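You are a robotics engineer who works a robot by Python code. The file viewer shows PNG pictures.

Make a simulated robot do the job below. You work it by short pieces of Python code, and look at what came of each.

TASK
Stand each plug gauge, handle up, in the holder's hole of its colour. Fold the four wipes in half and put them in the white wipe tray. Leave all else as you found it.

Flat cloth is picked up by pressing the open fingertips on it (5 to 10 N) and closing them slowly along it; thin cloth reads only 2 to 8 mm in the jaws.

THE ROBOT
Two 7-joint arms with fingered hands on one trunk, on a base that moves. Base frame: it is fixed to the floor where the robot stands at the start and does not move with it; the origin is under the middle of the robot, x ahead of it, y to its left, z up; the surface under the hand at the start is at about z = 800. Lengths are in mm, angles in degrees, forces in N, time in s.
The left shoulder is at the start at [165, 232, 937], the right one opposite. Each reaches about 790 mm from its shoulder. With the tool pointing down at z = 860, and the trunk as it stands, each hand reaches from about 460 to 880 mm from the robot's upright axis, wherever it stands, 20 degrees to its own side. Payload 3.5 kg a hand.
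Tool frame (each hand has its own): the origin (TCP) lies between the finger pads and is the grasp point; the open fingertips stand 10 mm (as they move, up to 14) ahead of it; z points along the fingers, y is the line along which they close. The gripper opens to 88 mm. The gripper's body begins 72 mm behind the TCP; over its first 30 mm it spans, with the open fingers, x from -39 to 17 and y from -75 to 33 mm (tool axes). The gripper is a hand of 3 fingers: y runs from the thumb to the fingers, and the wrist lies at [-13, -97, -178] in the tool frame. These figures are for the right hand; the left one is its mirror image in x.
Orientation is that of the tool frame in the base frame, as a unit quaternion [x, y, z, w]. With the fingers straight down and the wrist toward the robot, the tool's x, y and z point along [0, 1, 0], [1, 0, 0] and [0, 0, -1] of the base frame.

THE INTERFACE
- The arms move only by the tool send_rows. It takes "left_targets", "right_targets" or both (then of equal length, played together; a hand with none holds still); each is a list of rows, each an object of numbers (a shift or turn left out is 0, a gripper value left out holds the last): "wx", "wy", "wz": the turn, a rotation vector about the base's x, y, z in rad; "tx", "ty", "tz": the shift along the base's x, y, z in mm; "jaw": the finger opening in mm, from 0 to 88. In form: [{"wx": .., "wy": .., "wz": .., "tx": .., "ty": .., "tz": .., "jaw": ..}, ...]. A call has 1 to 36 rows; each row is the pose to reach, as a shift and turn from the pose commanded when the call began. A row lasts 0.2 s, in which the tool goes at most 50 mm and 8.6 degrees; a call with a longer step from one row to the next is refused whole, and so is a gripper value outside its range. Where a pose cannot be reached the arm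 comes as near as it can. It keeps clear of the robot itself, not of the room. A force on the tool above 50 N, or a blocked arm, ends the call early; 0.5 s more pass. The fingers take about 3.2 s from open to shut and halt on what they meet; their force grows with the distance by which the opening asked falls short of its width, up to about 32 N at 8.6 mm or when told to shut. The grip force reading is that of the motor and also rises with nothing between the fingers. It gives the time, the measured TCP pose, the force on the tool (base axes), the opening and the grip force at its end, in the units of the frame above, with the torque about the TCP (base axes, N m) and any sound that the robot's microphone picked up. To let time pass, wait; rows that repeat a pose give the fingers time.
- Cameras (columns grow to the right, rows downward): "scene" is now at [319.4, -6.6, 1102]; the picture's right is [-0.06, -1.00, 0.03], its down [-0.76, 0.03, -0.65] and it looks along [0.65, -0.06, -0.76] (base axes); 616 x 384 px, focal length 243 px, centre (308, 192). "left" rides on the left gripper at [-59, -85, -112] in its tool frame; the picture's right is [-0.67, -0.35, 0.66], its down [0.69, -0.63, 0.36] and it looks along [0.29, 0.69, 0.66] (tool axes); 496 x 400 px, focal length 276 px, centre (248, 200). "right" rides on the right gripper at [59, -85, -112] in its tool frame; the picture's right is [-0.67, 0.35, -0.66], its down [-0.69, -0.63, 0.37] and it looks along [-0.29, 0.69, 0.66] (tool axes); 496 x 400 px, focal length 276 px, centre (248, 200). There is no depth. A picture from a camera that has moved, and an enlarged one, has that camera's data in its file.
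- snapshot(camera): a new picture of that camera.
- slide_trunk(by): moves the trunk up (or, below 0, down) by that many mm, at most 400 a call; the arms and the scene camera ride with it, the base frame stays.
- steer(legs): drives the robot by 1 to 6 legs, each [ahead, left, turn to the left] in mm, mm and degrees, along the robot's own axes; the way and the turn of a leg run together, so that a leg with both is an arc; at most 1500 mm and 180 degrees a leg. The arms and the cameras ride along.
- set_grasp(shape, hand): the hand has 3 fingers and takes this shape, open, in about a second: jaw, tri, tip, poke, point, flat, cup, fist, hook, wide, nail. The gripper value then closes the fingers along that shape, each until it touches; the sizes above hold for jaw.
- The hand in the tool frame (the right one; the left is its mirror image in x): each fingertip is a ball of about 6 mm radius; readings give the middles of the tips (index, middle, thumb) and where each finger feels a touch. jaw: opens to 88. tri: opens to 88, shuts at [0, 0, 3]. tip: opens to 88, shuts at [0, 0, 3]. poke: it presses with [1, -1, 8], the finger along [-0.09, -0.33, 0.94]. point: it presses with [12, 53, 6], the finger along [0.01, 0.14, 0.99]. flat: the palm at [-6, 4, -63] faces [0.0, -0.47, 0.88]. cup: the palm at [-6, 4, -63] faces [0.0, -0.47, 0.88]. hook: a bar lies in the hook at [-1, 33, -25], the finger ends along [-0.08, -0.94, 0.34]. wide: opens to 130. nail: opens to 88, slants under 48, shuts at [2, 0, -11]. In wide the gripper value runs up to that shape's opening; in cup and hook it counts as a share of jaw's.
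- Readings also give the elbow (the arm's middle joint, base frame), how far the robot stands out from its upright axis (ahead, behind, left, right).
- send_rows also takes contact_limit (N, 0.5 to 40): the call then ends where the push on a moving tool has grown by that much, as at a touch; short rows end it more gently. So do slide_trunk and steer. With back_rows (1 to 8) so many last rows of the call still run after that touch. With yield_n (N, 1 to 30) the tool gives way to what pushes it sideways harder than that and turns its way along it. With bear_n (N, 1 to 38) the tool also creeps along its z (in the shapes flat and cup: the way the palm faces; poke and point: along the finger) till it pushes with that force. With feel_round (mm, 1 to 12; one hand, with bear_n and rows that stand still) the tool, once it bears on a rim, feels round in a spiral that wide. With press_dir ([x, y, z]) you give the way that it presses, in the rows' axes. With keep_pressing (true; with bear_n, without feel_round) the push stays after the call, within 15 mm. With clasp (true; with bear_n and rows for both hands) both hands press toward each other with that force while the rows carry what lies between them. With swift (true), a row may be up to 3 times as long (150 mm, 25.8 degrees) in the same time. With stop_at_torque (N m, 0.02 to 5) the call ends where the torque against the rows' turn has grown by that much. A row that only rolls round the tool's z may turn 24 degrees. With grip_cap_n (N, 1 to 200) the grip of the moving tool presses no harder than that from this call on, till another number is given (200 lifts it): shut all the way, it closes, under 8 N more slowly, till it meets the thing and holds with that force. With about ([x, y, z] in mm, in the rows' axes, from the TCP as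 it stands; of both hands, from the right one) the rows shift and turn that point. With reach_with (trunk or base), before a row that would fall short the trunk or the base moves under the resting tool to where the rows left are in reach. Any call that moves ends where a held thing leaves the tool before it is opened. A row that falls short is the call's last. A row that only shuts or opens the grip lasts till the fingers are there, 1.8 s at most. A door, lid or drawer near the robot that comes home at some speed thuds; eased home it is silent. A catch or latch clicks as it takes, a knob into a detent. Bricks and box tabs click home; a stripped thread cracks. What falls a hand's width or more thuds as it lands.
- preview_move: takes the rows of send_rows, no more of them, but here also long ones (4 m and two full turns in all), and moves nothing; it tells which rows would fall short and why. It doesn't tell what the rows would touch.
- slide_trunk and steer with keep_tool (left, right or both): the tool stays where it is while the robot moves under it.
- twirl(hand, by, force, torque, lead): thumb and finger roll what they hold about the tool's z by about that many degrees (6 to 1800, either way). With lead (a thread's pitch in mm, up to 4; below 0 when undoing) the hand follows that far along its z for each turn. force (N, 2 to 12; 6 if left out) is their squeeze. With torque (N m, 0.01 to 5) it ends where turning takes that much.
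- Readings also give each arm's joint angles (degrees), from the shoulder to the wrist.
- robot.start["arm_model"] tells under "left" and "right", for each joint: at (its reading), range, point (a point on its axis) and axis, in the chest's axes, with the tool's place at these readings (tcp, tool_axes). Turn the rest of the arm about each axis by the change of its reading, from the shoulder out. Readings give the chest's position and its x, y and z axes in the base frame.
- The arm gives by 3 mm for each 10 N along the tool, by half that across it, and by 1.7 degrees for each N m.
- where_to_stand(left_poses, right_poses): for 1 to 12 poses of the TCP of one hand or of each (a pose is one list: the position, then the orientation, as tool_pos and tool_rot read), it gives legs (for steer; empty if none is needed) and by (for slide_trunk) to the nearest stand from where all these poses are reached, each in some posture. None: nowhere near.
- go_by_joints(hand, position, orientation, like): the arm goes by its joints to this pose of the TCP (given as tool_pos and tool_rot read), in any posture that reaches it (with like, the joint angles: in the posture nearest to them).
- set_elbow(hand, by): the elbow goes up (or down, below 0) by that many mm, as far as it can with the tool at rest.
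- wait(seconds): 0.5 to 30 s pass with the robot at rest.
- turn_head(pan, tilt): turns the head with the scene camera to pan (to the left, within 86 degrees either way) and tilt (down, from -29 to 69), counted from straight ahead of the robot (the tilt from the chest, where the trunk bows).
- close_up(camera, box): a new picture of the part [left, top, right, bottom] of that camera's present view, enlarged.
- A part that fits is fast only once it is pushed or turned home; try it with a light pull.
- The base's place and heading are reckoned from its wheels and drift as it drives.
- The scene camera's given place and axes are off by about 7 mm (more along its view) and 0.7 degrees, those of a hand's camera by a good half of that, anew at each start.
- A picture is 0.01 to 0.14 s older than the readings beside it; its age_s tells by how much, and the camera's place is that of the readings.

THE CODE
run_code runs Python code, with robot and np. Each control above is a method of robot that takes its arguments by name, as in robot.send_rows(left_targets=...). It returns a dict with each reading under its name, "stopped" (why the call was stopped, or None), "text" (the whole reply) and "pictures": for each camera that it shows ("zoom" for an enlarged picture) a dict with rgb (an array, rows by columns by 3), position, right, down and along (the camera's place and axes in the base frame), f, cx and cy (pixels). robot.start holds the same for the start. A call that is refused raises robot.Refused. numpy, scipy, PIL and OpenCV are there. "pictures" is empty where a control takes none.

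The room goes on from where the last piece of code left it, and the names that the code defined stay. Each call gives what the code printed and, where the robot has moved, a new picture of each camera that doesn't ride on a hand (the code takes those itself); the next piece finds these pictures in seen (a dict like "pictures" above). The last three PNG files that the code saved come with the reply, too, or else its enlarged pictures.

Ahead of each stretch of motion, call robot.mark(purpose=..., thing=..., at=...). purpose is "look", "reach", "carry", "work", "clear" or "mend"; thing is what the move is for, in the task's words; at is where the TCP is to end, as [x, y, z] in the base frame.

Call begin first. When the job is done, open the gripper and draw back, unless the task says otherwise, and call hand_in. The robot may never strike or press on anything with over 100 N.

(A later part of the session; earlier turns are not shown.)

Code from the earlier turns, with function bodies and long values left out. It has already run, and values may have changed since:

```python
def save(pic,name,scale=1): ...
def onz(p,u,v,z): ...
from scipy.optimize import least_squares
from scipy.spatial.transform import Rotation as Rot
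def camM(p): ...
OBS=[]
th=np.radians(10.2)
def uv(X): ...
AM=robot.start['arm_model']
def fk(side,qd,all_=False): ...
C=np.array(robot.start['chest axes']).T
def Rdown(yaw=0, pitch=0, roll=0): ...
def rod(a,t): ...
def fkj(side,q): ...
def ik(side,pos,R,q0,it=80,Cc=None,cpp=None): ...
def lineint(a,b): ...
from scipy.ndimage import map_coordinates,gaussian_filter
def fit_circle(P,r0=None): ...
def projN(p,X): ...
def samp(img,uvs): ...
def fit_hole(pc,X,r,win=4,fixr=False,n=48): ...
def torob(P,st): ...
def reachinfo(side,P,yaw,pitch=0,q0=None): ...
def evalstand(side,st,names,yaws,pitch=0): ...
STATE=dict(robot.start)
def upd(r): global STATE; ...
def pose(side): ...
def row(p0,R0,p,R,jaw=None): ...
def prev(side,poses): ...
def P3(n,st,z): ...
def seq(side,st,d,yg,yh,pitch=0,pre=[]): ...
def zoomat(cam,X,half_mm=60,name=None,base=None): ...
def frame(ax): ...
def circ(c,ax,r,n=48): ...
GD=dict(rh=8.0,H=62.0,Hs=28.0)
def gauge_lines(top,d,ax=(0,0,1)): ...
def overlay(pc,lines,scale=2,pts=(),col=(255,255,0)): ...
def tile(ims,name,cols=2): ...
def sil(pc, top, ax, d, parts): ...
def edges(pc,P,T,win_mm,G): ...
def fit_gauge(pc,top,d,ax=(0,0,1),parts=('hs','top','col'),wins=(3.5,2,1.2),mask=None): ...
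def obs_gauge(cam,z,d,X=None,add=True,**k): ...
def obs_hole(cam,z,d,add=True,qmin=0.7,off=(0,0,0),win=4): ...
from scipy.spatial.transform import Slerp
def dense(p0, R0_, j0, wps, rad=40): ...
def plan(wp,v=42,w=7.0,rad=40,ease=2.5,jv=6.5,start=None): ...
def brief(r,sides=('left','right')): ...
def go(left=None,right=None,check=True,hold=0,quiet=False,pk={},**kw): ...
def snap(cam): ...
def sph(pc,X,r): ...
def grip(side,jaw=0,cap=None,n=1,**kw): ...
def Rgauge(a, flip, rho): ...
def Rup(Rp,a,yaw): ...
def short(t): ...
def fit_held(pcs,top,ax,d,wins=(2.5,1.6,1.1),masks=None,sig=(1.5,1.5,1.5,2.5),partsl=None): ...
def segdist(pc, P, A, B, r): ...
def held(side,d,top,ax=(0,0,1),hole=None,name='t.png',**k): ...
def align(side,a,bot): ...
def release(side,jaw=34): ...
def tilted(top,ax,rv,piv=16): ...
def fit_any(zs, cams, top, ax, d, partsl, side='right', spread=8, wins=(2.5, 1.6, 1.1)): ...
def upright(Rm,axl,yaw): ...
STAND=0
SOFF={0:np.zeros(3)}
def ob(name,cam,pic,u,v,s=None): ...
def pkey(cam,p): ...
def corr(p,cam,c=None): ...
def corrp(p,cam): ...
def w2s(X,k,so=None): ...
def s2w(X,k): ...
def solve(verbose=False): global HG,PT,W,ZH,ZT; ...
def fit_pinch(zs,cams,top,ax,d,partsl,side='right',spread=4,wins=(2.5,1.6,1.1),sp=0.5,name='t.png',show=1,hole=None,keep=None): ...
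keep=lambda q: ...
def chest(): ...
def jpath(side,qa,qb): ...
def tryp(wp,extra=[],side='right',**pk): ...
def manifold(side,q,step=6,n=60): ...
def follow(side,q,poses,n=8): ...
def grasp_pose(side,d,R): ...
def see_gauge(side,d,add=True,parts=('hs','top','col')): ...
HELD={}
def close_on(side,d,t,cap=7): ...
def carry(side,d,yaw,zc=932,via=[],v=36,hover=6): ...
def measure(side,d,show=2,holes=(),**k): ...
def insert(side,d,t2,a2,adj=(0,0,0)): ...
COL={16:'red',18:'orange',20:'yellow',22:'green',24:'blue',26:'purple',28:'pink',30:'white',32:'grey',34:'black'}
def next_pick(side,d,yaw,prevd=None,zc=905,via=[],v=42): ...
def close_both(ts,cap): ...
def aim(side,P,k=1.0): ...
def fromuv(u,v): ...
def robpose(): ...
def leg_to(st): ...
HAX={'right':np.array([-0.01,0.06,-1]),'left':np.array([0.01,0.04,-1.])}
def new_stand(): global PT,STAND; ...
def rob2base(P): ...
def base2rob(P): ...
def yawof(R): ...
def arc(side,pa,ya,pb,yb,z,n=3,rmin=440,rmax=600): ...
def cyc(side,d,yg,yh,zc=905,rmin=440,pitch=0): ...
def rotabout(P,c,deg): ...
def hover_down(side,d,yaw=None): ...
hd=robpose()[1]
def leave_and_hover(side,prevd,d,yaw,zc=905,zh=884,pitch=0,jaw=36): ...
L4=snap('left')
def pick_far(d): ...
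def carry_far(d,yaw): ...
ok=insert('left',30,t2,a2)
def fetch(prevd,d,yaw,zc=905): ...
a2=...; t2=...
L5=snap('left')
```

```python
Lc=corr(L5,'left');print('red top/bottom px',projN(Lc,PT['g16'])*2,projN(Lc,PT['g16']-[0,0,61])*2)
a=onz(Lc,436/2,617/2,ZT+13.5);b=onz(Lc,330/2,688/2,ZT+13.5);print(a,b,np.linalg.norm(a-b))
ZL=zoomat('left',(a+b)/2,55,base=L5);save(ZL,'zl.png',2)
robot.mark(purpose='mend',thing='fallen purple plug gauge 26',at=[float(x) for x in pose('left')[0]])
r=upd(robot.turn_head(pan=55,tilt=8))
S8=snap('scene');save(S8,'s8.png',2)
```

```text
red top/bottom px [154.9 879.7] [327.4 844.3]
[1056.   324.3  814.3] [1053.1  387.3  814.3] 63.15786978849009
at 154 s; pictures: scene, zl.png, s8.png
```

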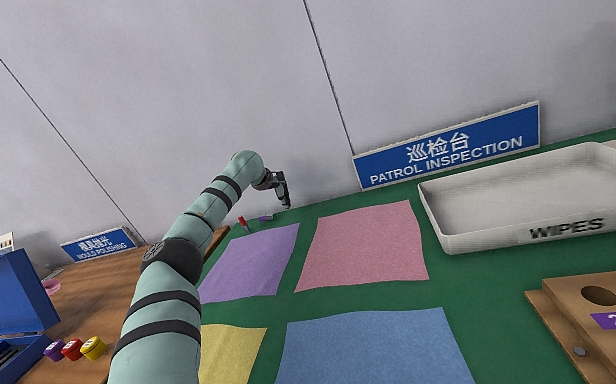

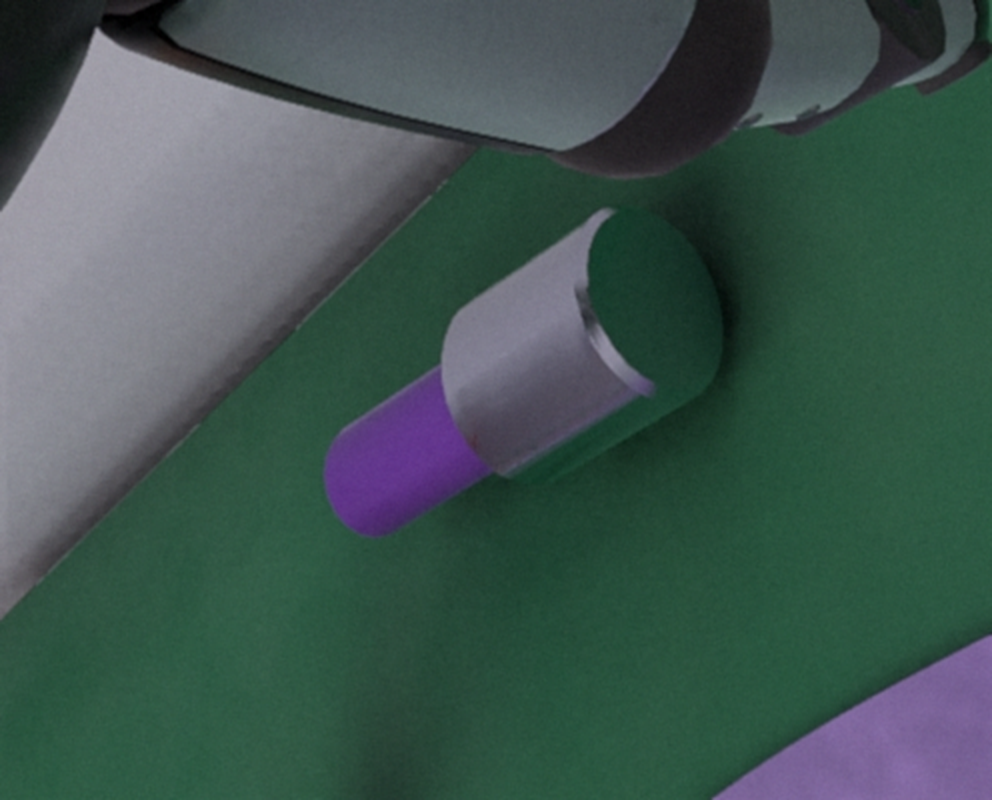

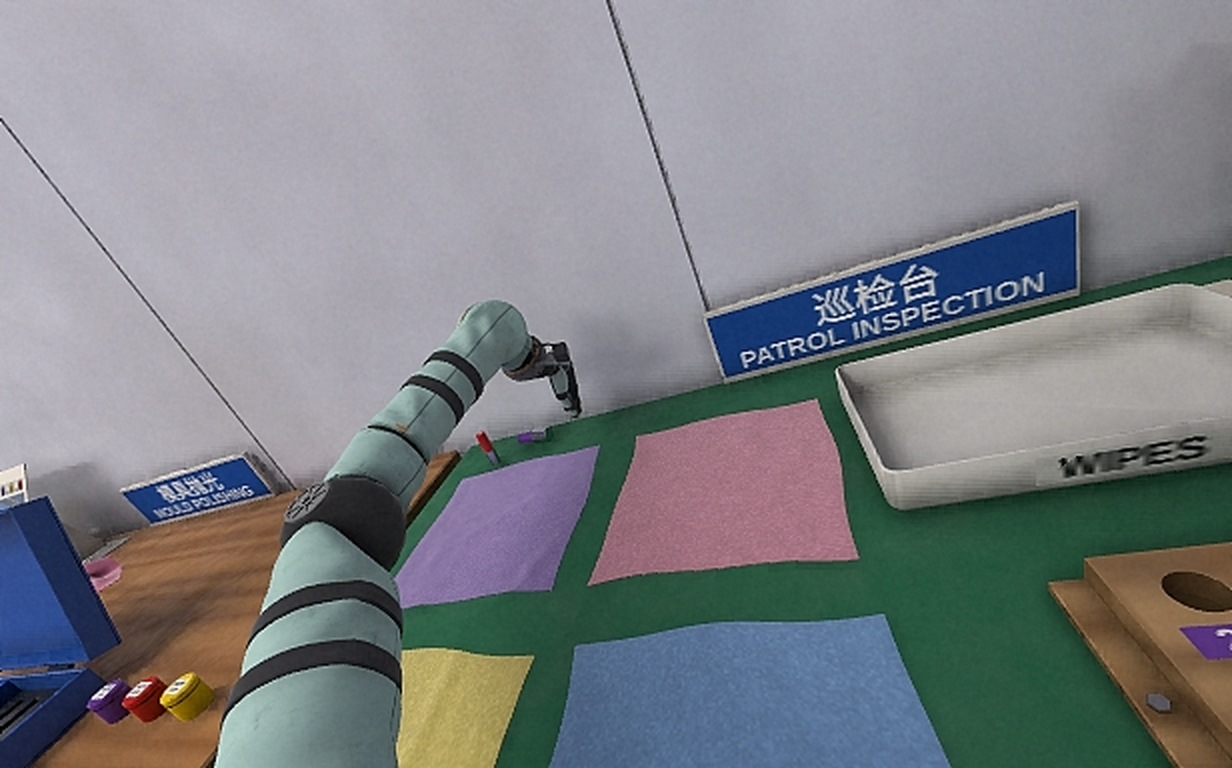

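```python
print('back edge',[uv(s2w(onz(Lc,u/2,v/2,ZT),STAND)) for u,v in[(200,735),(600,340),(940,3)]],'gauge',uv(s2w(a,STAND)),uv(s2w(b,STAND)))
p,Rm=pose('left');g=PT['g16'];Rg=Rdown(hd+52)
robot.mark(purpose='reach',thing='red plug gauge 16',at=[float(g[0]),float(g[1]),850])
r=go(left=[(np.r_[p[:2]+[-12,0],894],None,14),(np.r_[g[:2],890],Rg,36)],pk=dict(v=36,rad=25),hold=1)
L6=snap('left');save(L6,'l6.png',2)
obs_gauge('left',zoomat('left',PT['g16']-[0,0,25],45,base=L6),16,wins=(4,2,1.2)).save('t.png');solve()
```

```text
back edge [array([1146.2,  323.6,  800.8]), array([1145.4,   27.1,  800.8]), array([1145.5, -117.6,  800.8])] gauge [1093.6  132.7  814.3] [1102.   195.3  814.3]
rows 9 t=155.7 stopped=None
 left: pos [1006.1, 410.7, 890.0] z-axis [0.006, -0.002, -1.0] yaw 21.5 F [-2.1, -0.4, -1.7] T [-0.01, -0.18, -0.02] w 36.0 gf 0.0 tips [[0.2, 24.5, 3.0], [8.2, -3.3, -38.6], [0.2, -23.9, 1.9]] q [75.1, 100.9, -25.9, 20.5, 101.9, -83.7, 18.5]
 left joints allow a turn about the tool's z of: [0.0, -40.0]
 robot x, y, heading: [197.8, -80.4, -30.4]
 chest position: [289.0, -133.8, 933.6]
g 16 left [1005.9  410.2  862.8] dev [0.2 0.3 0. ] q 0.96
cal {'scene': [2.49, -3.01, -2.86, 0.01, 0.16, 0.38], 'left': [-0.07, 2.33, 5.09, -0.29, -0.05, -0.09], 'right': [-2.99, 2.33, -7.35, 0.06, -0.38, 0.31]} zt,hg,zh [800.8  61.9 826.7] rms 0.35 stand [3.81, -1.31, 0.09] last pose err [-0.03, -0.07, -0.05, -0.01, 0.0, -0.0]
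at 156 s; pictures: scene, l6.png, t.png
```

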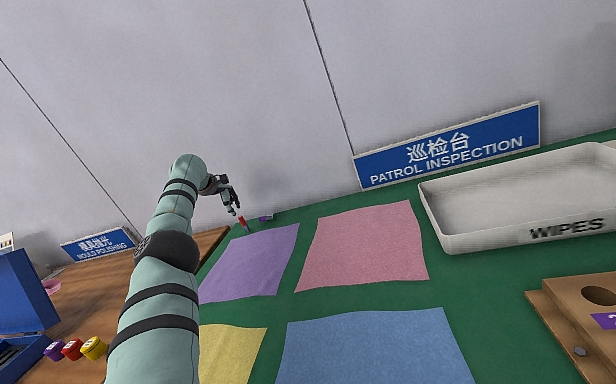

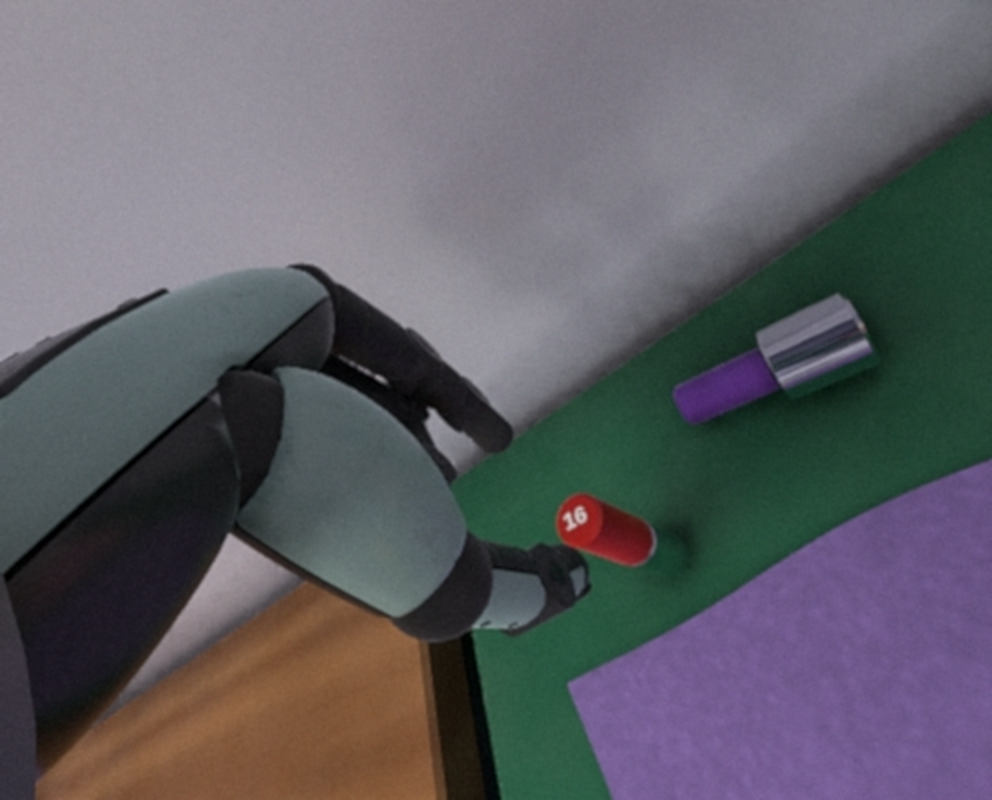

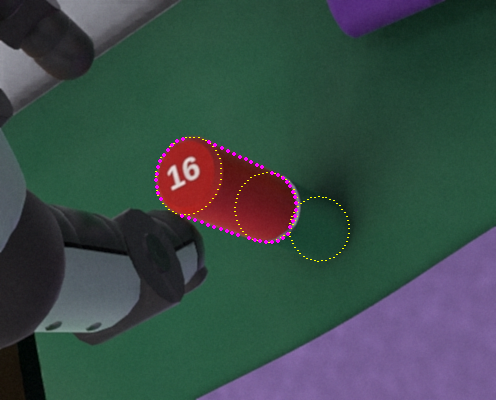

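```python
ZP=zoomat('left',(a+b)/2,50,base=L6);ZPs=zoomat('scene',(a+b)/2,50)
Zc=corrp(ZP,'left');ax=(b-a)/np.linalg.norm(b-a)
def fit_lying(pcs,top,ax,d,partsl):
    Gs=[gaussian_filter(np.sqrt(pc['rgb'].astype(float)),(1,1,0)) for pc in pcs];x=np.zeros(4);c=top-ax*30
    def T(x): return Rot.from_euler('z',x[3],degrees=True).as_matrix(),c+x[:3]
    for w in(4,2.5,1.5,1.1):
        R,t=T(x);data=[]
        for pc,G,parts in zip(pcs,Gs,partsl):
            P,Tn,N=sil(pc,t+R@(top-c),R@ax,d,parts);E,n,sc=edges(pc,P,Tn,w,G);data.append((pc,(P-t)@R,E,n,sc))
        def f(x):
            R,t=T(x);return np.concatenate([((projN(pc,Pl@R.T+t)-E)*n).sum(1)/sc for pc,Pl,E,n,sc in data]+[[x[2]*2]])
        s=least_squares(f,x,loss='cauchy',f_scale=0.3);x=s.x
    R,t=T(x);tt,aa=t+R@(top-c),R@ax;print('lying top',tt,'axis',np.round(aa,3).tolist(),'q',np.mean(np.abs(s.fun)<0.35))
    return tt,aa,[overlay(pc,gauge_lines(tt,d,aa),1,dd[2]) for pc,dd in zip(pcs,data)]
tP,aP,ims=fit_lying([Zc,corr(ZPs,'scene')],np.r_[b[:2],801.6+13],ax,26,[('hs','ss','top','bot'),('hs','ss')]);tile(ims,'p.png')
PUR=(s2w(tP,STAND),s2w(tP+aP,STAND)-s2w(tP,STAND))
if pick_far(16):
    r=carry_far(16,hd-8)
    assert r['stopped'] is None
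    upd(robot.turn_head(pan=0,tilt=20))
    t2,a2=measure('left',16,show=1)
```

```text
lying top [1055.3  389.3  812.4] axis [-0.021, 1.0, 0.0] q 0.8282828282828283
rows 6 t=157.1 stopped=None
 left: pos [1006.3, 409.8, 850.4] z-axis [-0.003, -0.001, -1.0] yaw 21.5 F [-1.6, -0.6, -0.5] T [-0.08, -0.11, -0.05] w 31.0 gf 0.0 tips [[-0.1, 22.0, 3.7], [8.2, -3.3, -38.6], [-0.7, -22.8, 2.9]] q [44.0, 104.7, -21.9, 29.9, 120.8, -72.9, 20.7]
 left joints allow a turn about the tool's z of: [10.0, -50.0]
 robot x, y, heading: [197.8, -80.4, -30.4]
 chest position: [288.9, -133.7, 933.6]
seen g 16 [1006.1  409.9  862.8] dev [ 0.2 -0.1  0. ] q 0.71 in tool [  0.2  -0.2 -12.4]
closed: shift [0. 0. 0.] top in tool [ -0.4  -0.4 -12.8] touch [[0.1, 8.3, 3.7], None, [0.4, -6.8, 3.0]] tips [[-0.5, 12.3, 4.0], [6.2, -2.5, -44.3], [0.5, -11.6, 2.7]] w 9.2 gf 6.8
rows 28 t=166.5 stopped=None
 left: pos [691.0, -310.9, 881.6] z-axis [0.012, 0.017, -1.0] yaw -38.2 F [-1.7, -1.0, -0.8] T [-0.05, 0.03, 0.35] w 10.2 gf 7.0 tips [[-1.1, 10.6, 3.1], [7.0, -2.5, -48.5], [0.5, -11.6, 2.7]] q [111.9, 52.0, -51.4, 119.8, 115.1, -130.4, 124.4]
 left_touch: [[0.7, 7.6, 3.2], None, [-1.5, -8.5, 2.9]]
 left joints allow a turn about the tool's z of: [120.0, -80.0]
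 robot x, y, heading: [197.8, -80.4, -30.4]
 chest position: [288.7, -135.5, 934.0]
q 0.65 x [ 0.5 -0.9  2.2 -0.9 -1.9] tilt [ 1.9 -1.1] in tool [  0.1   0.5 -14.4] [0.028, 0.035, -0.999] bottom-hole [-1.1 -0.6  8.4]
at 168 s; pictures: scene, p.png, g.png, t.png
```

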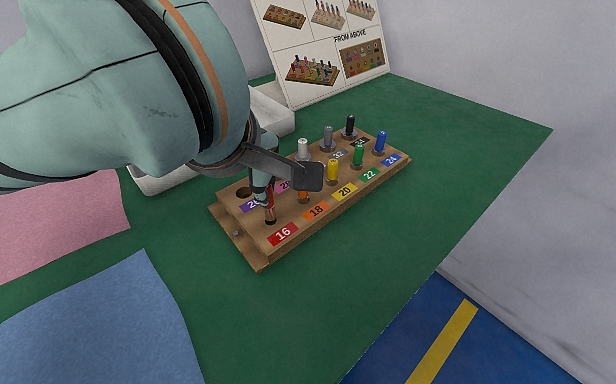

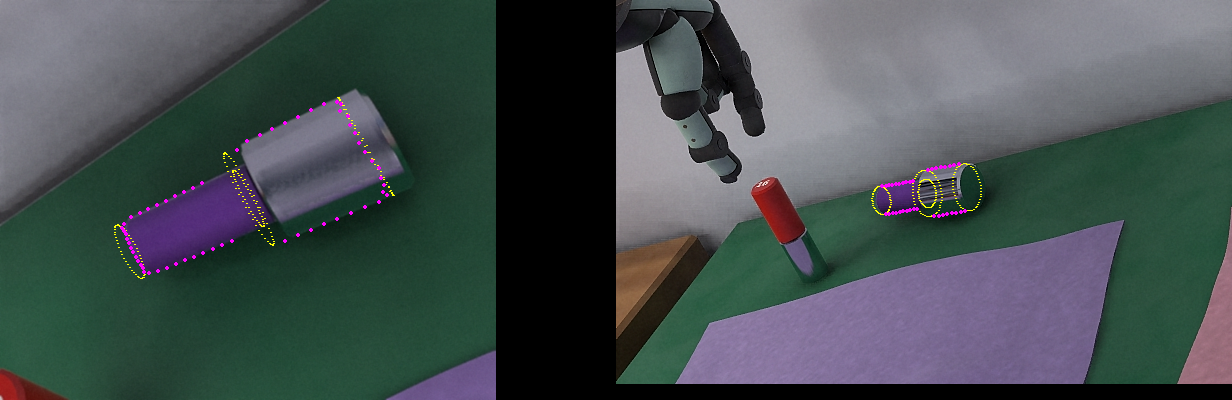

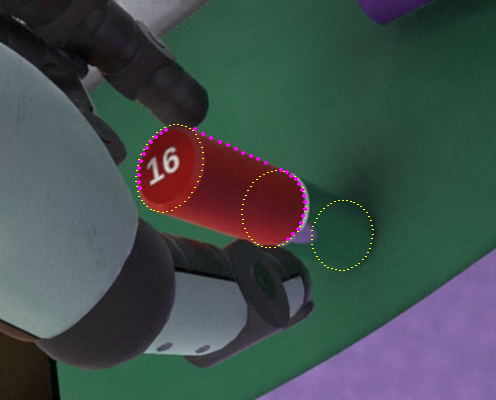

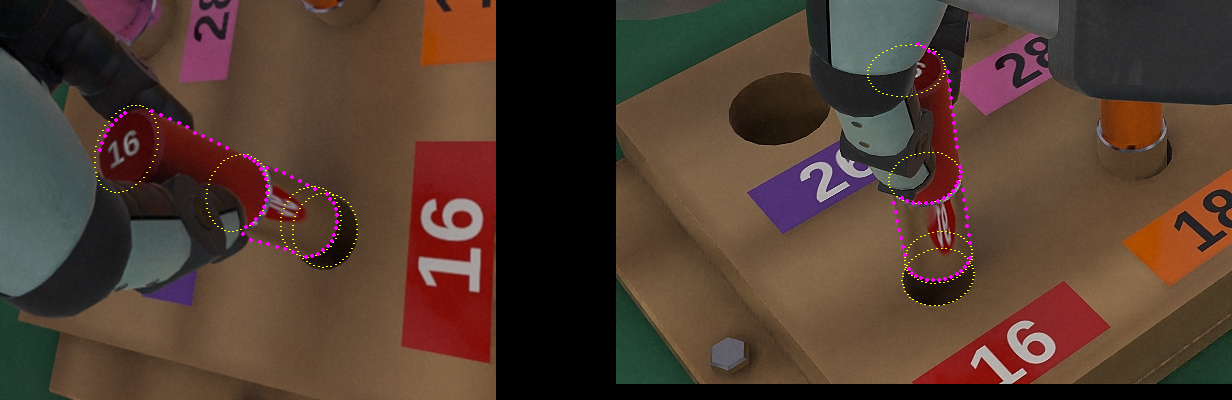

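```python
p,Rm=pose('left');t_=p+Rm@np.array([0,0,-12.6]);a_=a2
zs=[zoomat('left',t_-a_*36,42),zoomat('scene',t_-a_*36,42)]
t2,a2=fit_pinch(zs,('left','scene'),t_,a_,16,[('hs','top','ss','bot')]*2,side='left',show=0,sp=np.array([1.2,1.2,0.4]))
ok=insert('left',16,t2,a2)
z=zoomat('scene',PT['h16']+[0,0,15],50);save(z,'t.png')
```

```text
q 0.66 x [ 0.2 -0.4  0.4  0.2  1.5] tilt [ 0.4 -0.8] in tool [ -0.3   0.1 -13.1] [0.016, 0.012, -1.0] bottom-hole [-0.1 -0.9  7. ]
rows 7 t=170.1 stopped=None
 left: pos [690.2, -309.3, 856.9] z-axis [0.022, 0.006, -1.0] yaw -38.2 F [-0.6, -1.1, 0.6] T [-0.13, 0.01, 0.13] w 10.2 gf 7.0 tips [[-1.1, 10.6, 3.1], [7.0, -2.5, -48.5], [-0.9, -12.7, 3.0]] q [108.0, 52.0, -52.0, 122.8, 109.9, -128.7, 124.7]
 left_touch: [[-0.5, 7.8, 3.5], None, [-0.8, -8.4, 3.4]]
 left joints allow a turn about the tool's z of: [120.0, -80.0]
 robot x, y, heading: [197.8, -80.4, -30.4]
 chest position: [288.4, -135.4, 934.1]
lower end vs hole [ -0.4   0.1 -17.8]
at 170 s; pictures: scene, t.png
```

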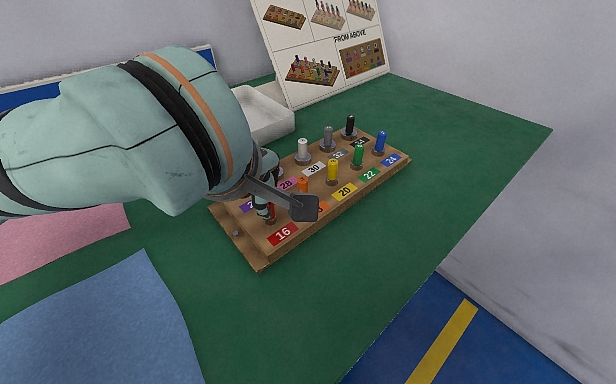

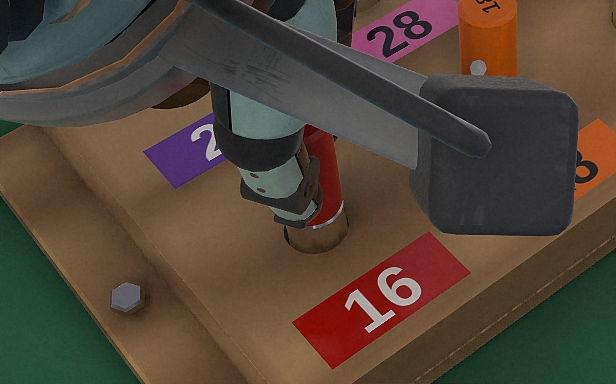

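```python
def emu(st,P,R):
    # pose in the present frame that stands to the robot as (P,R) would from stand st
    S_=w2s(np.r_[fromuv(st[0],st[1]),0],STAND)[:2];H=st[2]+np.degrees(th)+SOFF[STAND][2];c0,hd=robpose()
    Y=Rot.from_euler('z',hd-H,degrees=True).as_matrix();return Y@(np.array(P,float)-np.r_[S_,0])+np.r_[c0,0],Y@R
def Rpick(a,rho,phi):
    a=np.array([a[0],a[1],0.]);a/=np.linalg.norm(a);R=Rgauge(a,1,rho)
    for s in(1,-1):
        R2=Rot.from_rotvec(a*np.radians(phi)*s).as_matrix()@R
        if (R2[:,2]-R[:,2])@R[:,1]>=0: return R2
aP_=np.array([0.021,-1,0]);PP=np.array([1055.6,372,814.6]);h=PT['h26'];p,Rm=pose('left')
print(Rpick(aP_,40,10).round(2).tolist())
for st in[(180,50,-40),(180,100,-40),(180,150,-40),(180,150,-30)]:
  for rho in(25,42):
    Rp=Rpick(aP_,rho,12);pk=[emu(st,PP+[-40,-20,80],Rp),emu(st,PP+[0,0,35],Rp),emu(st,PP,Rp)]
    pre=[(np.r_[p[:2],915],Rm)]+[x[:2] for x in arc('left',p,yawof(Rm),pk[0][0],yawof(pk[0][1]),915,n=2,rmin=500)]
    t1=short(prev('left',pre+pk));print(st,rho,base2rob(pk[2][0]).round(),t1[:130])
    if 'every' in t1:
        for ty in(-30,-55,-80):
            Rq=upright(Rp,Rp.T@-aP_,ty+10.2);pl_=[emu(st,h+[0,0,75],Rq),emu(st,h+[0,0,30],Rq)]
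            sl=Slerp([0,1],Rot.from_matrix([pk[0][1],pl_[0][1]]))
            mid=[(x[0],sl(t).as_matrix()) for x,t in zip(arc('left',pk[0][0],0,pl_[0][0],0,925,n=3,rmin=500),(.25,.5,.75))]
            print('      place',ty,base2rob(pl_[1][0]).round(),short(prev('left',pre+pk+pk[:1]+mid+pl_))[:130])
```

```text
[[0.1, 0.98, 0.15], [0.77, 0.02, -0.64], [-0.63, 0.17, -0.75]]
(180, 50, -40) 25 [623. 692. 815.] every row is in reach
      place -30 [701. -33. 857.] left : row 11, 12 (row 11: the arm would meet the robot's body; short by 81.0 mm and 10.0 degrees; no clear posture reaches the la
      place -55 [701. -33. 857.] every row is in reach
      place -80 [701. -33. 857.] every row is in reach
(180, 50, -40) 42 [623. 692. 815.] every row is in reach
      place -30 [701. -33. 857.] left : row 11, 12 (row 11: the arm would meet the robot's body; short by 51.0 mm and 7.0 degrees; no clear posture reaches the las
      place -55 [701. -33. 857.] every row is in reach
      place -80 [701. -33. 857.] every row is in reach
(180, 100, -40) 25 [655. 654. 815.] every row is in reach
      place -30 [733. -72. 857.] left : row 11, 12 (row 11: the arm is stretched; short by 145.0 mm and 17.0 degrees; no clear posture reaches the last pose from h
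      place -55 [733. -72. 857.] left : row 11, 12 (row 11: the arm would meet the robot's body; short by 54.0 mm and 7.0 degrees; no clear posture reaches the las
      place -80 [733. -72. 857.] every row is in reach
(180, 100, -40) 42 [655. 654. 815.] every row is in reach
      place -30 [733. -72. 857.] left : row 11, 12 (row 11: the arm would meet the robot's body; short by 111.0 mm and 13.0 degrees; no clear posture reaches the l
      place -55 [733. -72. 857.] left : row 11, 12 (row 11: the arm would meet the robot's body; short by 36.0 mm and 4.0 degrees; no clear posture reaches the las
      place -80 [733. -72. 857.] every row is in reach
(180, 150, -40) 25 [687. 615. 815.] every row is in reach
      place -30 [ 765. -110.  857.] left : row 11, 12 (row 11: the arm is stretched; short by 192.0 mm and 21.0 degrees; no clear posture reaches the last pose from h
      place -55 [ 765. -110.  857.] left : row 11, 12 (row 11: the arm would meet the robot's body; short by 109.0 mm and 13.0 degrees; no clear posture reaches the l
      place -80 [ 765. -110.  857.] left : row 11, 12 (row 11: the arm would meet the robot's body; short by 18.0 mm and 2.0 degrees; no clear posture reaches the las
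(180, 150, -40) 42 [687. 615. 815.] every row is in reach
      place -30 [ 765. -110.  857.] left : row 11, 12 (row 11: the arm would meet the robot's body; short by 158.0 mm and 18.0 degrees; no clear posture reaches the l
      place -55 [ 765. -110.  857.] left : row 11, 12 (row 11: the arm would meet the robot's body; short by 88.0 mm and 11.0 degrees; no clear posture reaches the la
      place -80 [ 765. -110.  857.] left : row 11, 12 (row 11: the arm would meet the robot's body; short by 17.0 mm and 2.0 degrees; no clear posture reaches the las
(180, 150, -30) 25 [783. 487. 815.] every row is in reach
      place -30 [ 735. -241.  857.] left : row 10, 11, 12 (row 10: the arm would meet the robot's body; short by 14.0 mm and 2.0 degrees; no clear posture reaches the
      place -55 [ 735. -241.  857.] left : row 11, 12 (row 11: the arm would meet the robot's body; short by 174.0 mm and 18.0 degrees; no clear posture reaches the l
      place -80 [ 735. -241.  857.] left : row 11, 12 (row 11: the arm would meet the robot's body; short by 99.0 mm and 11.0 degrees; no clear posture reaches the la
(180, 150, -30) 42 [783. 487. 815.] every row is in reach
      place -30 [ 735. -241.  857.] left : row 11, 12 (row 11: the arm would meet the robot's body; short by 206.0 mm and 21.0 degrees; no clear posture reaches the l
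      place -55 [ 735. -241.  857.] left : row 11, 12 (row 11: the arm would meet the robot's body; short by 151.0 mm and 16.0 degrees; no clear posture reaches the l
      place -80 [ 735. -241.  857.] left : row 11, 12 (row 11: the arm would meet the robot's body; short by 90.0 mm and 10.0 degrees; no clear posture reaches the la
at 170 s; pictures: scene
```

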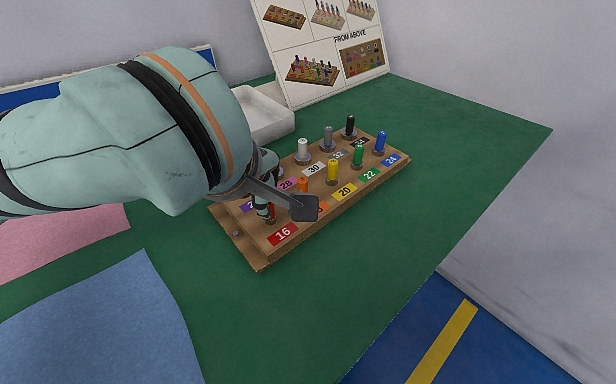

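```python
S8c=corr(S8,'scene')
for n,(u,v) in dict(box_near=(60,760),box_far=(100,672),can=(190,712)).items(): print(n,uv(s2w(onz(S8c,u/2,v/2,800),STAND)))
ST3=(180,50,-40);Rp=Rpick(aP_,42,12);Ph,Rh_=emu(ST3,PP+[-25,0,70],Rp)
p,Rm=pose('left');robot.mark(purpose='clear',thing='red plug gauge 16',at=[float(p[0]),float(p[1]),910]);release('left',34);p,Rm=pose('left')
sl=Slerp([0,1],Rot.from_matrix([Rm,Rh_]))
wp=[(np.r_[p[:2],912],None,None)]+[(x[0],sl(t).as_matrix(),None) for x,t in zip(arc('left',p,0,Ph,0,912,n=2,rmin=480),(.33,.67))]+[(Ph,Rh_,34)]
robot.mark(purpose='mend',thing='fallen purple plug gauge 26',at=[float(x) for x in PP])
r=go(left=wp,pk=dict(rad=35,v=42,w=7,ease=3))
lg=leg_to(ST3);print(lg)
r=upd(robot.steer(legs=[lg]));brief(r,['left']);print(STATE['left_elbow'],STATE['stands out']);new_stand()
L7=snap('left');save(L7,'l7.png',2)
```

```text
box_near [625.9 623.2 800. ]
box_far [737.4 757.  800. ]
can [673.2 458.2 800. ]
rows 20 t=175.4 stopped=stopped in row 13 (left hand): the arm was blocked; the commanded pose is now the measured one
 left: pos [934.9, -74.7, 916.8] z-axis [0.06, -0.443, -0.895] yaw -16.5 F [-0.7, -0.1, -1.2] T [-0.26, 0.03, 0.1] w 31.0 gf 0.1 tips [[0.5, 23.2, 4.5], [7.5, -3.2, -40.4], [-0.9, -24.1, 2.8]] q [51.1, 78.4, 13.3, 104.2, 98.8, -91.3, 71.8]
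 left joints allow a turn about the tool's z of: [100.0, -80.0]
 the left forearm leant on something, up to 44 N: 
 robot x, y, heading: [197.4, -80.5, -30.4]
 chest position: [288.6, -134.7, 934.3]
 hardest press of base, trunk or arm so far: 43 N
 stops so far: 1
 stopped in row 13 (left hand): the arm was blocked; the commanded pose is now the measured one
[-102.20659163707909, 126.01254499411787, 0.5541042329213965]
t=177.5 stopped=None
 left: pos [906.3, 96.1, 916.5] z-axis [0.065, -0.443, -0.894] yaw -15.9 F [-1.2, -0.1, -1.0] T [-0.29, 0.02, 0.15] w 31.0 gf 0.0 tips [[0.5, 23.2, 4.5], [7.5, -3.2, -40.4], [-0.9, -24.1, 2.8]] q [51.1, 78.3, 13.3, 104.2, 98.7, -91.3, 71.8]
 robot x, y, heading: [169.4, 82.2, -29.5]
 chest position: [260.6, 28.5, 934.6]
 hardest press of base, trunk or arm so far: 43 N
 stops so far: 1
[661.0, 391.0, 878.0] [670.0, 260.0, 580.0, 580.0]
at 177 s; hardest press of base, trunk or arm so far: 43 N; pictures: scene, l7.png
```

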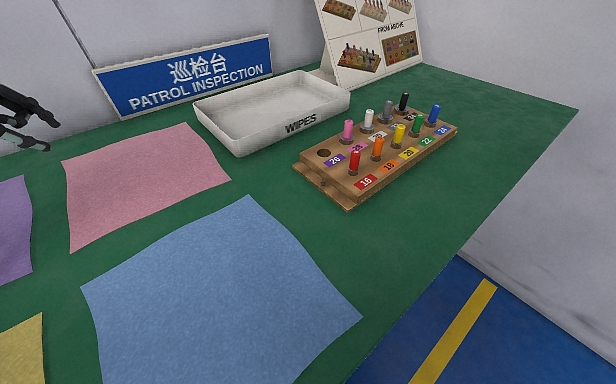

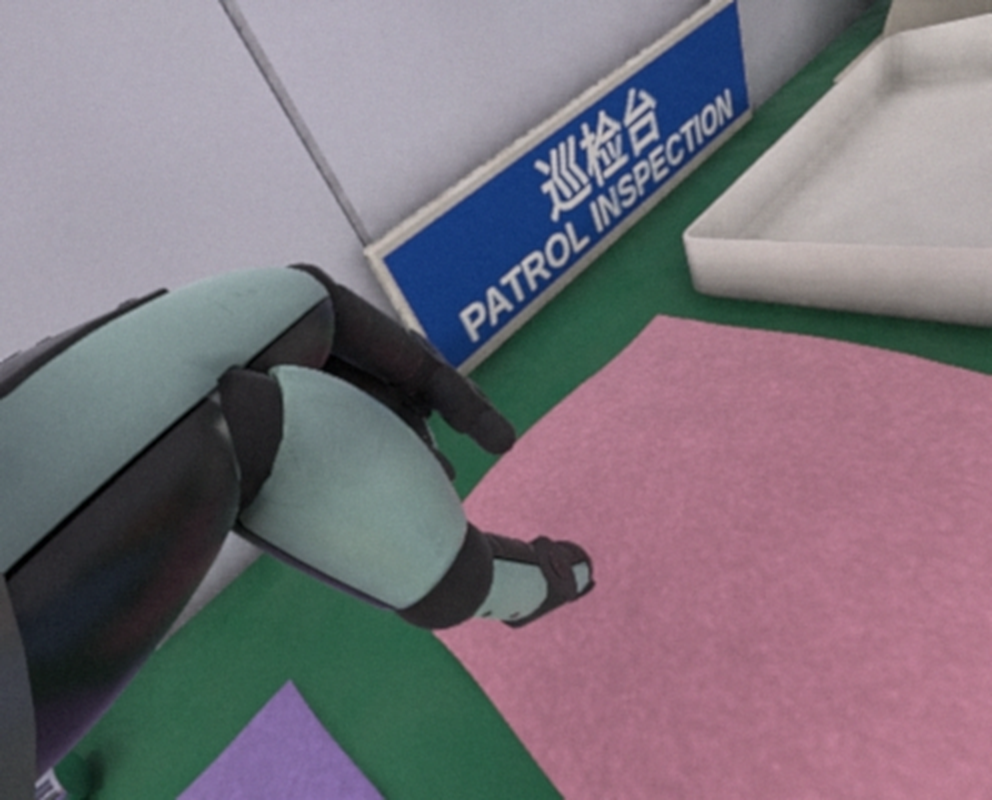

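```python
_go=go
def go(*a,allow=False,**k):
    r=_go(*a,**k)
    print(' elbows',STATE['left_elbow'],STATE['right_elbow'])
    if r['stopped'] and not allow and 'contact_limit' not in k: raise RuntimeError(r['stopped'])
    return r
robot.mark(purpose='mend',thing='left elbow clear of the table',at=[float(x) for x in pose('left')[0]])
r=upd(robot.set_elbow(hand='left',by=190));brief(r,['left']);print(STATE['left_elbow'])
r=upd(robot.turn_head(pan=58,tilt=22))
S9=snap('scene');save(S9,'s9.png',2)
```

```text
t=179.8 stopped=None
 left: pos [906.1, 96.4, 916.4] z-axis [0.065, -0.445, -0.893] yaw -15.6 F [-0.2, 0.9, -1.3] T [-0.35, 0.0, 0.08] w 31.0 gf 0.1 tips [[0.5, 23.2, 4.5], [7.5, -3.2, -40.4], [-0.9, -24.1, 2.8]] q [85.9, 110.4, -49.5, 106.4, 106.4, -49.9, 62.9]
 left hand out of reach, approached as far as the arm can: row 1
 robot x, y, heading: [169.4, 82.1, -29.5]
 chest position: [260.0, 29.0, 935.5]
 hardest press of base, trunk or arm so far: 43 N
 stops so far: 1
[611.0, 425.0, 1021.0]
at 181 s; hardest press of base, trunk or arm so far: 43 N; pictures: scene, s9.png
```

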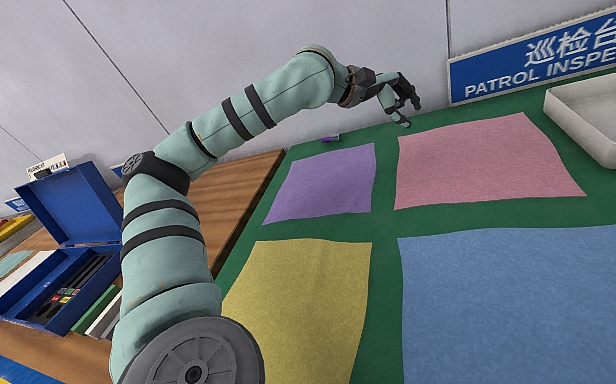

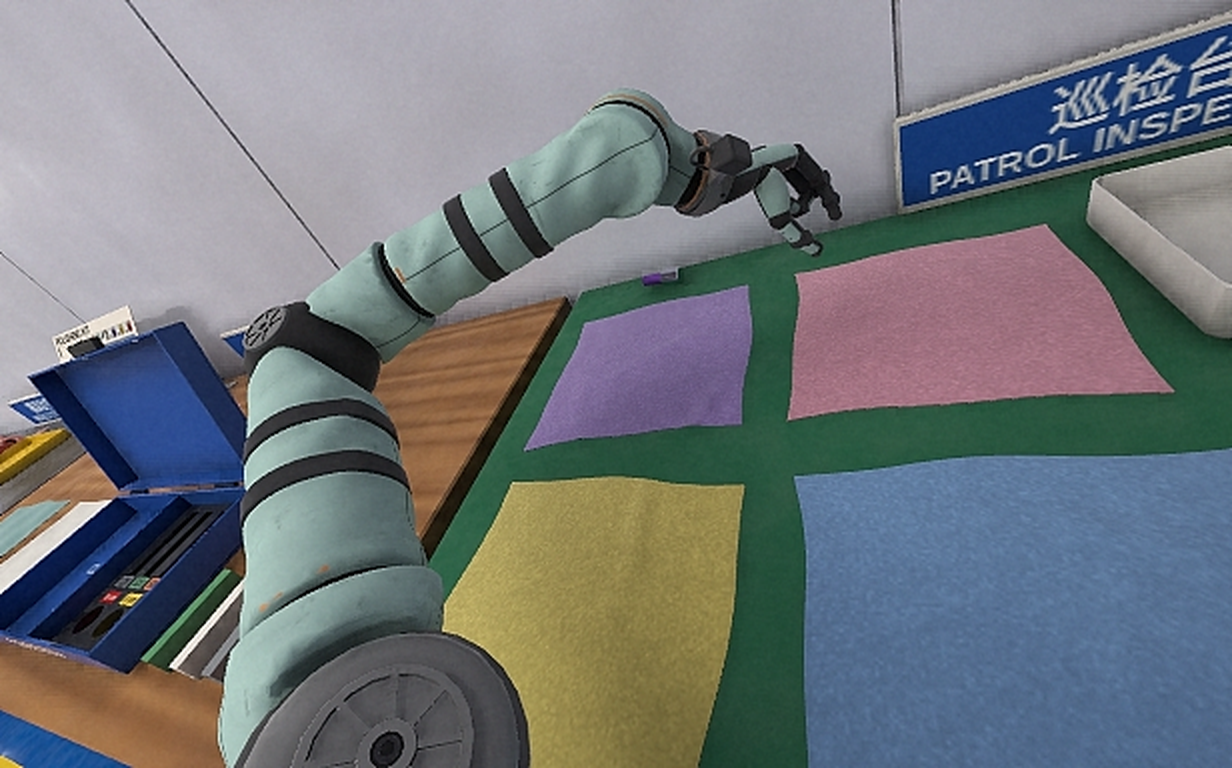

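```python
for n,u,v in[('c_pur_nl',525,451),('c_pur_nr',742,424),('c_pur_fr',749,286),('c_pur_fl',583,322),('c_pink_nl',788,420),('c_pink_nr',1174,393),('c_pink_fr',1047,225),('c_pink_fl',796,274),('c_blue_fl',795,477),('c_yel_fr',745,485),('c_yel_fl',511,483)]:
    print(n,(projN(corr(S9,'scene'),PT[n])*2-[u,v]).round(1),end='; ');ob(n,'scene',S9,u/2,v/2,0.6)
solve()
Cc,cpp=chest();q0=np.array(STATE['left_joint angles']);p,Rm=pose('left')
PPn=w2s(s2w(PP,3),STAND);print(PPn,SOFF)
for rho,phi in[(42,12),(30,12),(20,12),(42,0),(30,0),(10,12)]:
    Rp=Rpick(aP_,rho,phi)
    q1,e=follow('left',q0,[(PPn+[-25,0,70],Rp),(PPn,Rp)]);print(rho,phi,q1,round(e,1))
    if e<2:
        for qq,el,m in manifold('left',q1)[::6]: print('   ',qq.round(),el.round(),round(m))
```

```text
c_pur_nl [-1.6  0.3]; c_pur_nr [-0.3  0.6]; c_pur_fr [-0.2 -1.5]; c_pur_fl [1.3 1.1]; c_pink_nl [0.  0.4]; c_pink_nr [ 2.  -3.3]; c_pink_fr [-0.5 -1.5]; c_pink_fl [ 0.3 -1. ]; c_blue_fl [ 0.2 -0.7]; c_yel_fr [ 0.2 -0.2]; c_yel_fl [ 1.3 -0.8]; cal {'scene': [2.28, -3.14, -2.95, -0.01, 0.17, 0.36], 'left': [-0.08, 2.45, 5.33, -0.29, -0.04, -0.09], 'right': [-3.07, 2.22, -7.31, 0.05, -0.39, 0.29]} zt,hg,zh [800.6  62.  826.6] rms 0.38 stand [3.12, 0.14, -0.02] last pose err [-0.0, -0.0, 0.1, -0.01, -0.01, 0.0]
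[1055.4  371.8  814.6] {0: array([0., 0., 0.]), 1: array([ 3.7, -1.3,  0.2]), 2: array([ 4. , -1.2,  0. ]), 3: array([ 4. , -1.1,  0.1]), 4: array([ 3.1,  0.1, -0. ])}
42 12 [ 55.   88.  -22.3  29.1 158.8 -65.8  -3.1] 0.0
    [108.  75. 152.  29. -45. -86. -23.] [700. 328. 959.] -5
    [102.  70. 132.  30. -18. -94. -16.] [706. 317. 942.] 15
    [  93.   66.  112.   30.    9. -100.   -8.] [708. 314. 918.] 28
    [  84.   65.   93.   30.   36. -101.    0.] [703. 321. 894.] 28
    [ 73.  66.  72.  30.  62. -98.   7.] [693. 338. 877.] 28
    [ 63.  70.  49.  30.  87. -90.   9.] [679. 361. 872.] 28
    [ 56.  76.  27.  29. 111. -80.   8.] [668. 381. 880.] 27
    [ 53.  82.   3.  29. 135. -72.   3.] [661. 394. 897.] 27
    [ 56.  89. -27.  29. 162. -65.  -4.] [658. 399. 917.] 2
30 12 [ 58.9  99.  -47.3  44.7 163.  -48.7  -5.7] 0.0
    [128.  75. 152.  44. -71. -70. -40.] [ 698.  308. 1016.] -5
    [120.  67. 135.  45. -45. -82. -34.] [712. 282. 994.] 12
    [110.  61. 119.  45. -19. -93. -24.] [721. 266. 959.] 28
    [  98.   58.  102.   46.    7. -101.  -12.] [722. 266. 918.] 44
    [  85.   57.   85.   46.   33. -104.    1.] [714. 283. 879.] 44
    [  71.   60.   66.   45.   57. -100.   11.] [697. 317. 852.] 43
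    [ 58.  67.  46.  45.  80. -89.  16.] [674. 360. 848.] 43
    [ 48.  76.  25.  44. 102. -75.  16.] [654. 396. 869.] 42
    [ 43.  86.   4.  44. 124. -62.  11.] [643. 415. 902.] 40
    [ 46.  94. -21.  44. 146. -53.   2.] [640. 419. 934.] 18
    [ 62.  99. -52.  45. 165. -48.  -7.] [641. 414. 960.] -1
20 12 [ 77.9 103.7 -71.   53.9 150.6 -39.7   0.1] 0.0
    [126.  62. 131.  53. -51. -73. -43.] [ 714.  251. 1016.] 16
    [115.  56. 115.  54. -27. -86. -33.] [725. 232. 973.] 32
    [102.  52. 100.  54.  -2. -97. -19.] [727. 232. 924.] 47
    [  89.   52.   84.   54.   22. -103.   -4.] [720. 251. 877.] 52
    [  74.   55.   66.   54.   46. -102.    9.] [703. 292. 843.] 52
    [ 60.  63.  47.  53.  68. -93.  18.] [678. 345. 835.] 51
    [ 47.  74.  28.  52.  88. -78.  22.] [654. 393. 859.] 50
    [ 40.  86.   7.  52. 108. -62.  19.] [638. 420. 902.] 50
    [ 42.  96. -17.  52. 128. -49.  13.] [633. 425. 944.] 36
    [ 57. 102. -44.  53. 142. -43.   5.] [634. 420. 970.] 22
    [ 82. 104. -75.  54. 152. -39.  -1.] [635. 415. 986.] 12
    [ 104.  104. -102.   54.  158.  -37.   -5.] [637. 409. 997.] 6
    [ 125.  102. -129.   53.  168.  -36.  -12.] [ 640.  402. 1009.] -4
42 0 [ 95.7  76.1 -36.8   3.  142.3 -94.2   4.2] 102.7
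30 0 [ 88.8  83.9 -60.8  11.1 154.5 -79.3   5.7] 0.5
    [ 92.  85. -79.  12. 170. -77.   4.] [694. 343. 949.] -6
    [ 90.  84. -65.  10. 158. -79.   5.] [696. 339. 947.] 6
10 12 [ 76.4 104.7 -65.3  60.3 124.1 -39.   17.7] 0.0
    [133.  58. 131.  60. -62. -60. -53.] [ 710.  229. 1040.] 16
    [121.  51. 117.  60. -39. -75. -43.] [723. 203. 994.] 30
    [108.  47. 101.  61. -16. -88. -29.] [729. 198. 939.] 46
    [ 94.  46.  86.  61.   7. -98. -14.] [725. 216. 886.] 59
    [  80.   49.   69.   60.   30. -102.    2.] [712. 255. 843.] 58
    [ 65.  57.  51.  60.  52. -98.  16.] [689. 314. 824.] 58
    [ 51.  69.  33.  59.  72. -85.  25.] [663. 374. 841.] 57
    [ 41.  83.  13.  58.  89. -68.  28.] [642. 415. 888.] 56
    [ 40.  95. -10.  58. 106. -52.  25.] [632. 426. 941.] 52
    [ 55. 102. -38.  59. 118. -43.  21.] [631. 422. 973.] 45
    [ 80. 105. -70.  60. 125. -39.  17.] [632. 417. 991.] 39
    [104. 105. -97.  61. 128. -36.  14.] [ 633.  412. 1001.] 36
    [ 127.  104. -123.   60.  133.  -33.   11.] [ 635.  407. 1012.] 24
    [ 146.  101. -150.   59.  144.  -30.    3.] [ 638.  397. 1027.] -3
at 181 s; hardest press of base, trunk or arm so far: 43 N; pictures: none, as the robot has not moved
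```

```python
def sim(side,q,poses,Cc_,cp_,kc=0.0,n=6,verbose=False):
    q=np.array(q,float);rg=np.array(AM[side]['range']);mid=rg.mean(1);hw=(rg[:,1]-rg[:,0])/2;out=[]
    for P_,R_ in poses:
        pc=Cc_.T@(np.array(P_)-cp_);Rc=Cc_.T@R_
        for k in range(n):
            pp,Rt,J,P=fkj(side,q);e=np.r_[pc-pp,200*Rot.from_matrix(Rc@Rt.T).as_rotvec()]
            free=np.ones(7)
            for rep in range(3):
                Jw=J*free;dq=Jw.T@np.linalg.solve(Jw@Jw.T+25*np.eye(6),e)
                if kc: dq+=(np.eye(7)-np.linalg.pinv(Jw)@Jw)@(-kc*free*((q-mid)/hw)**3)
                qn=q+np.degrees(dq);bad=((qn<rg[:,0])|(qn>rg[:,1]))&(free>0)
                if not bad.any():break
                free[bad]=0
            q=np.clip(qn,rg[:,0],rg[:,1])
        pp,Rt,J,P=fkj(side,q);out.append((q.copy(),Cc_@P[3]+cp_,np.linalg.norm(pc-pp)))
    return out
def rows2poses(side,rr,start=None):
    p,Rm=start or pose(side);return [(p+[x['tx'],x['ty'],x['tz']],Rot.from_rotvec([x['wx'],x['wy'],x['wz']]).as_matrix()@Rm) for x in rr]
Cold=Rot.from_euler('z',-30.4,degrees=True).as_matrix()@C;cold=np.array([288.4,-135.4,934.1])
st_=(np.array([690.2,-309.3,856.9]),Rdown(-38.2));rr=plan({'left':wp},rad=35,v=42,w=7,ease=3,start={'left':st_})[0]['left_targets']
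for kc in(0,0.005,0.02):
    o=sim('left',[108.0,52.0,-52.0,122.8,109.9,-128.7,124.7],rows2poses('left',rr[:13],st_),Cold,cold,kc);print(kc,o[-2][0],o[-1][0],[int(x[1][2]) for x in o])
print('seen [51.1, 78.4, 13.3, 104.2, 98.8, -91.3, 71.8]')
```

```text
0 [ 44.4  77.4  20.5 101.   99.3 -89.9  67.8] [ 40.3  75.3  27.3  96.4 100.3 -89.6  62.2] [955, 971, 980, 961, 941, 924, 910, 901, 895, 888, 879, 867, 854]
0.005 [ 39.7  84.3  18.4 100.6 100.9 -80.6  66.2] [ 34.8  81.4  25.7  96.  102.3 -80.8  60.6] [957, 973, 984, 966, 948, 933, 921, 914, 912, 911, 907, 895, 879]
0.02 [ 44.7 121.  -20.6 101.  121.7 -34.5  47.3] [ 56.  121.4 -36.   97.3 132.6 -32.   34.3] [961, 981, 994, 980, 966, 954, 946, 944, 950, 965, 1000, 1060, 1056]
seen [51.1, 78.4, 13.3, 104.2, 98.8, -91.3, 71.8]
at 181 s; hardest press of base, trunk or arm so far: 43 N; pictures: none, as the robot has not moved
```

```python
def predict(side,rr):
    Cc,cpp=chest();o=sim(side,STATE[side+'_joint angles'],rows2poses(side,rr),Cc,cpp);return o
def go(left=None,right=None,allow=False,elmin=925,pk={},**k):
    wp={s:w for s,w in(('left',left),('right',right)) if w};rows,_=plan(wp,**pk)
    for s in wp:
        o=predict(s,rows[s+'_targets']);z=[x[1][2] for x in o]
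        print(' ',s,'elbow predicted: min',round(min(z)),'end',round(z[-1]))
        if min(z)<elmin: raise RuntimeError('elbow low, not moved')
    r=_go(left=left,right=right,pk=pk,**k)
    print(' elbows',STATE['left_elbow'],STATE['right_elbow'])
    if r['stopped'] and not allow and 'contact_limit' not in k: raise RuntimeError(r['stopped'])
    return r
Rp=Rpick(aP_,18,12);PPn=w2s(s2w(np.array([1055.5,375,814.6]),3),STAND);p,Rm=pose('left')
robot.mark(purpose='mend',thing='fallen purple plug gauge 26',at=[float(x) for x in PPn])
r=go(left=[(PPn+[-22,-10,70],Rp,32),(PPn+[-3,0,36],None,None)],pk=dict(rad=30,v=36,ease=3),hold=1)
zs=[zoomat('left',PPn+aP_*15,50),zoomat('scene',PPn+aP_*15,50)]
tile([overlay(corr(z,c),gauge_lines(PPn-aP_*11,26,-aP_),2) for z,c in zip(zs,('left','scene'))],'t.png',1)
```

```text
left elbow predicted: min 995 end 995
rows 14 t=185.3 stopped=None
 left: pos [1051.5, 373.4, 850.9] z-axis [0.203, -0.305, -0.931] yaw 0.9 F [0.3, -0.1, -1.7] T [-0.21, 0.08, 0.12] w 30.0 gf 0.1 tips [[0.5, 23.2, 4.5], [7.5, -3.2, -40.4], [-0.8, -23.3, 2.7]] q [75.8, 105.2, -60.6, 53.9, 140.5, -46.3, 8.7]
 left joints allow a turn about the tool's z of: [30.0, -80.0]
 robot x, y, heading: [169.4, 82.1, -29.5]
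 chest position: [260.2, 29.4, 935.5]
 hardest press of base, trunk or arm so far: 43 N
 stops so far: 1
 elbows [630.0, 418.0, 992.0] [117.0, -474.0, 1044.0]
at 185 s; hardest press of base, trunk or arm so far: 43 N; pictures: scene, t.png
```

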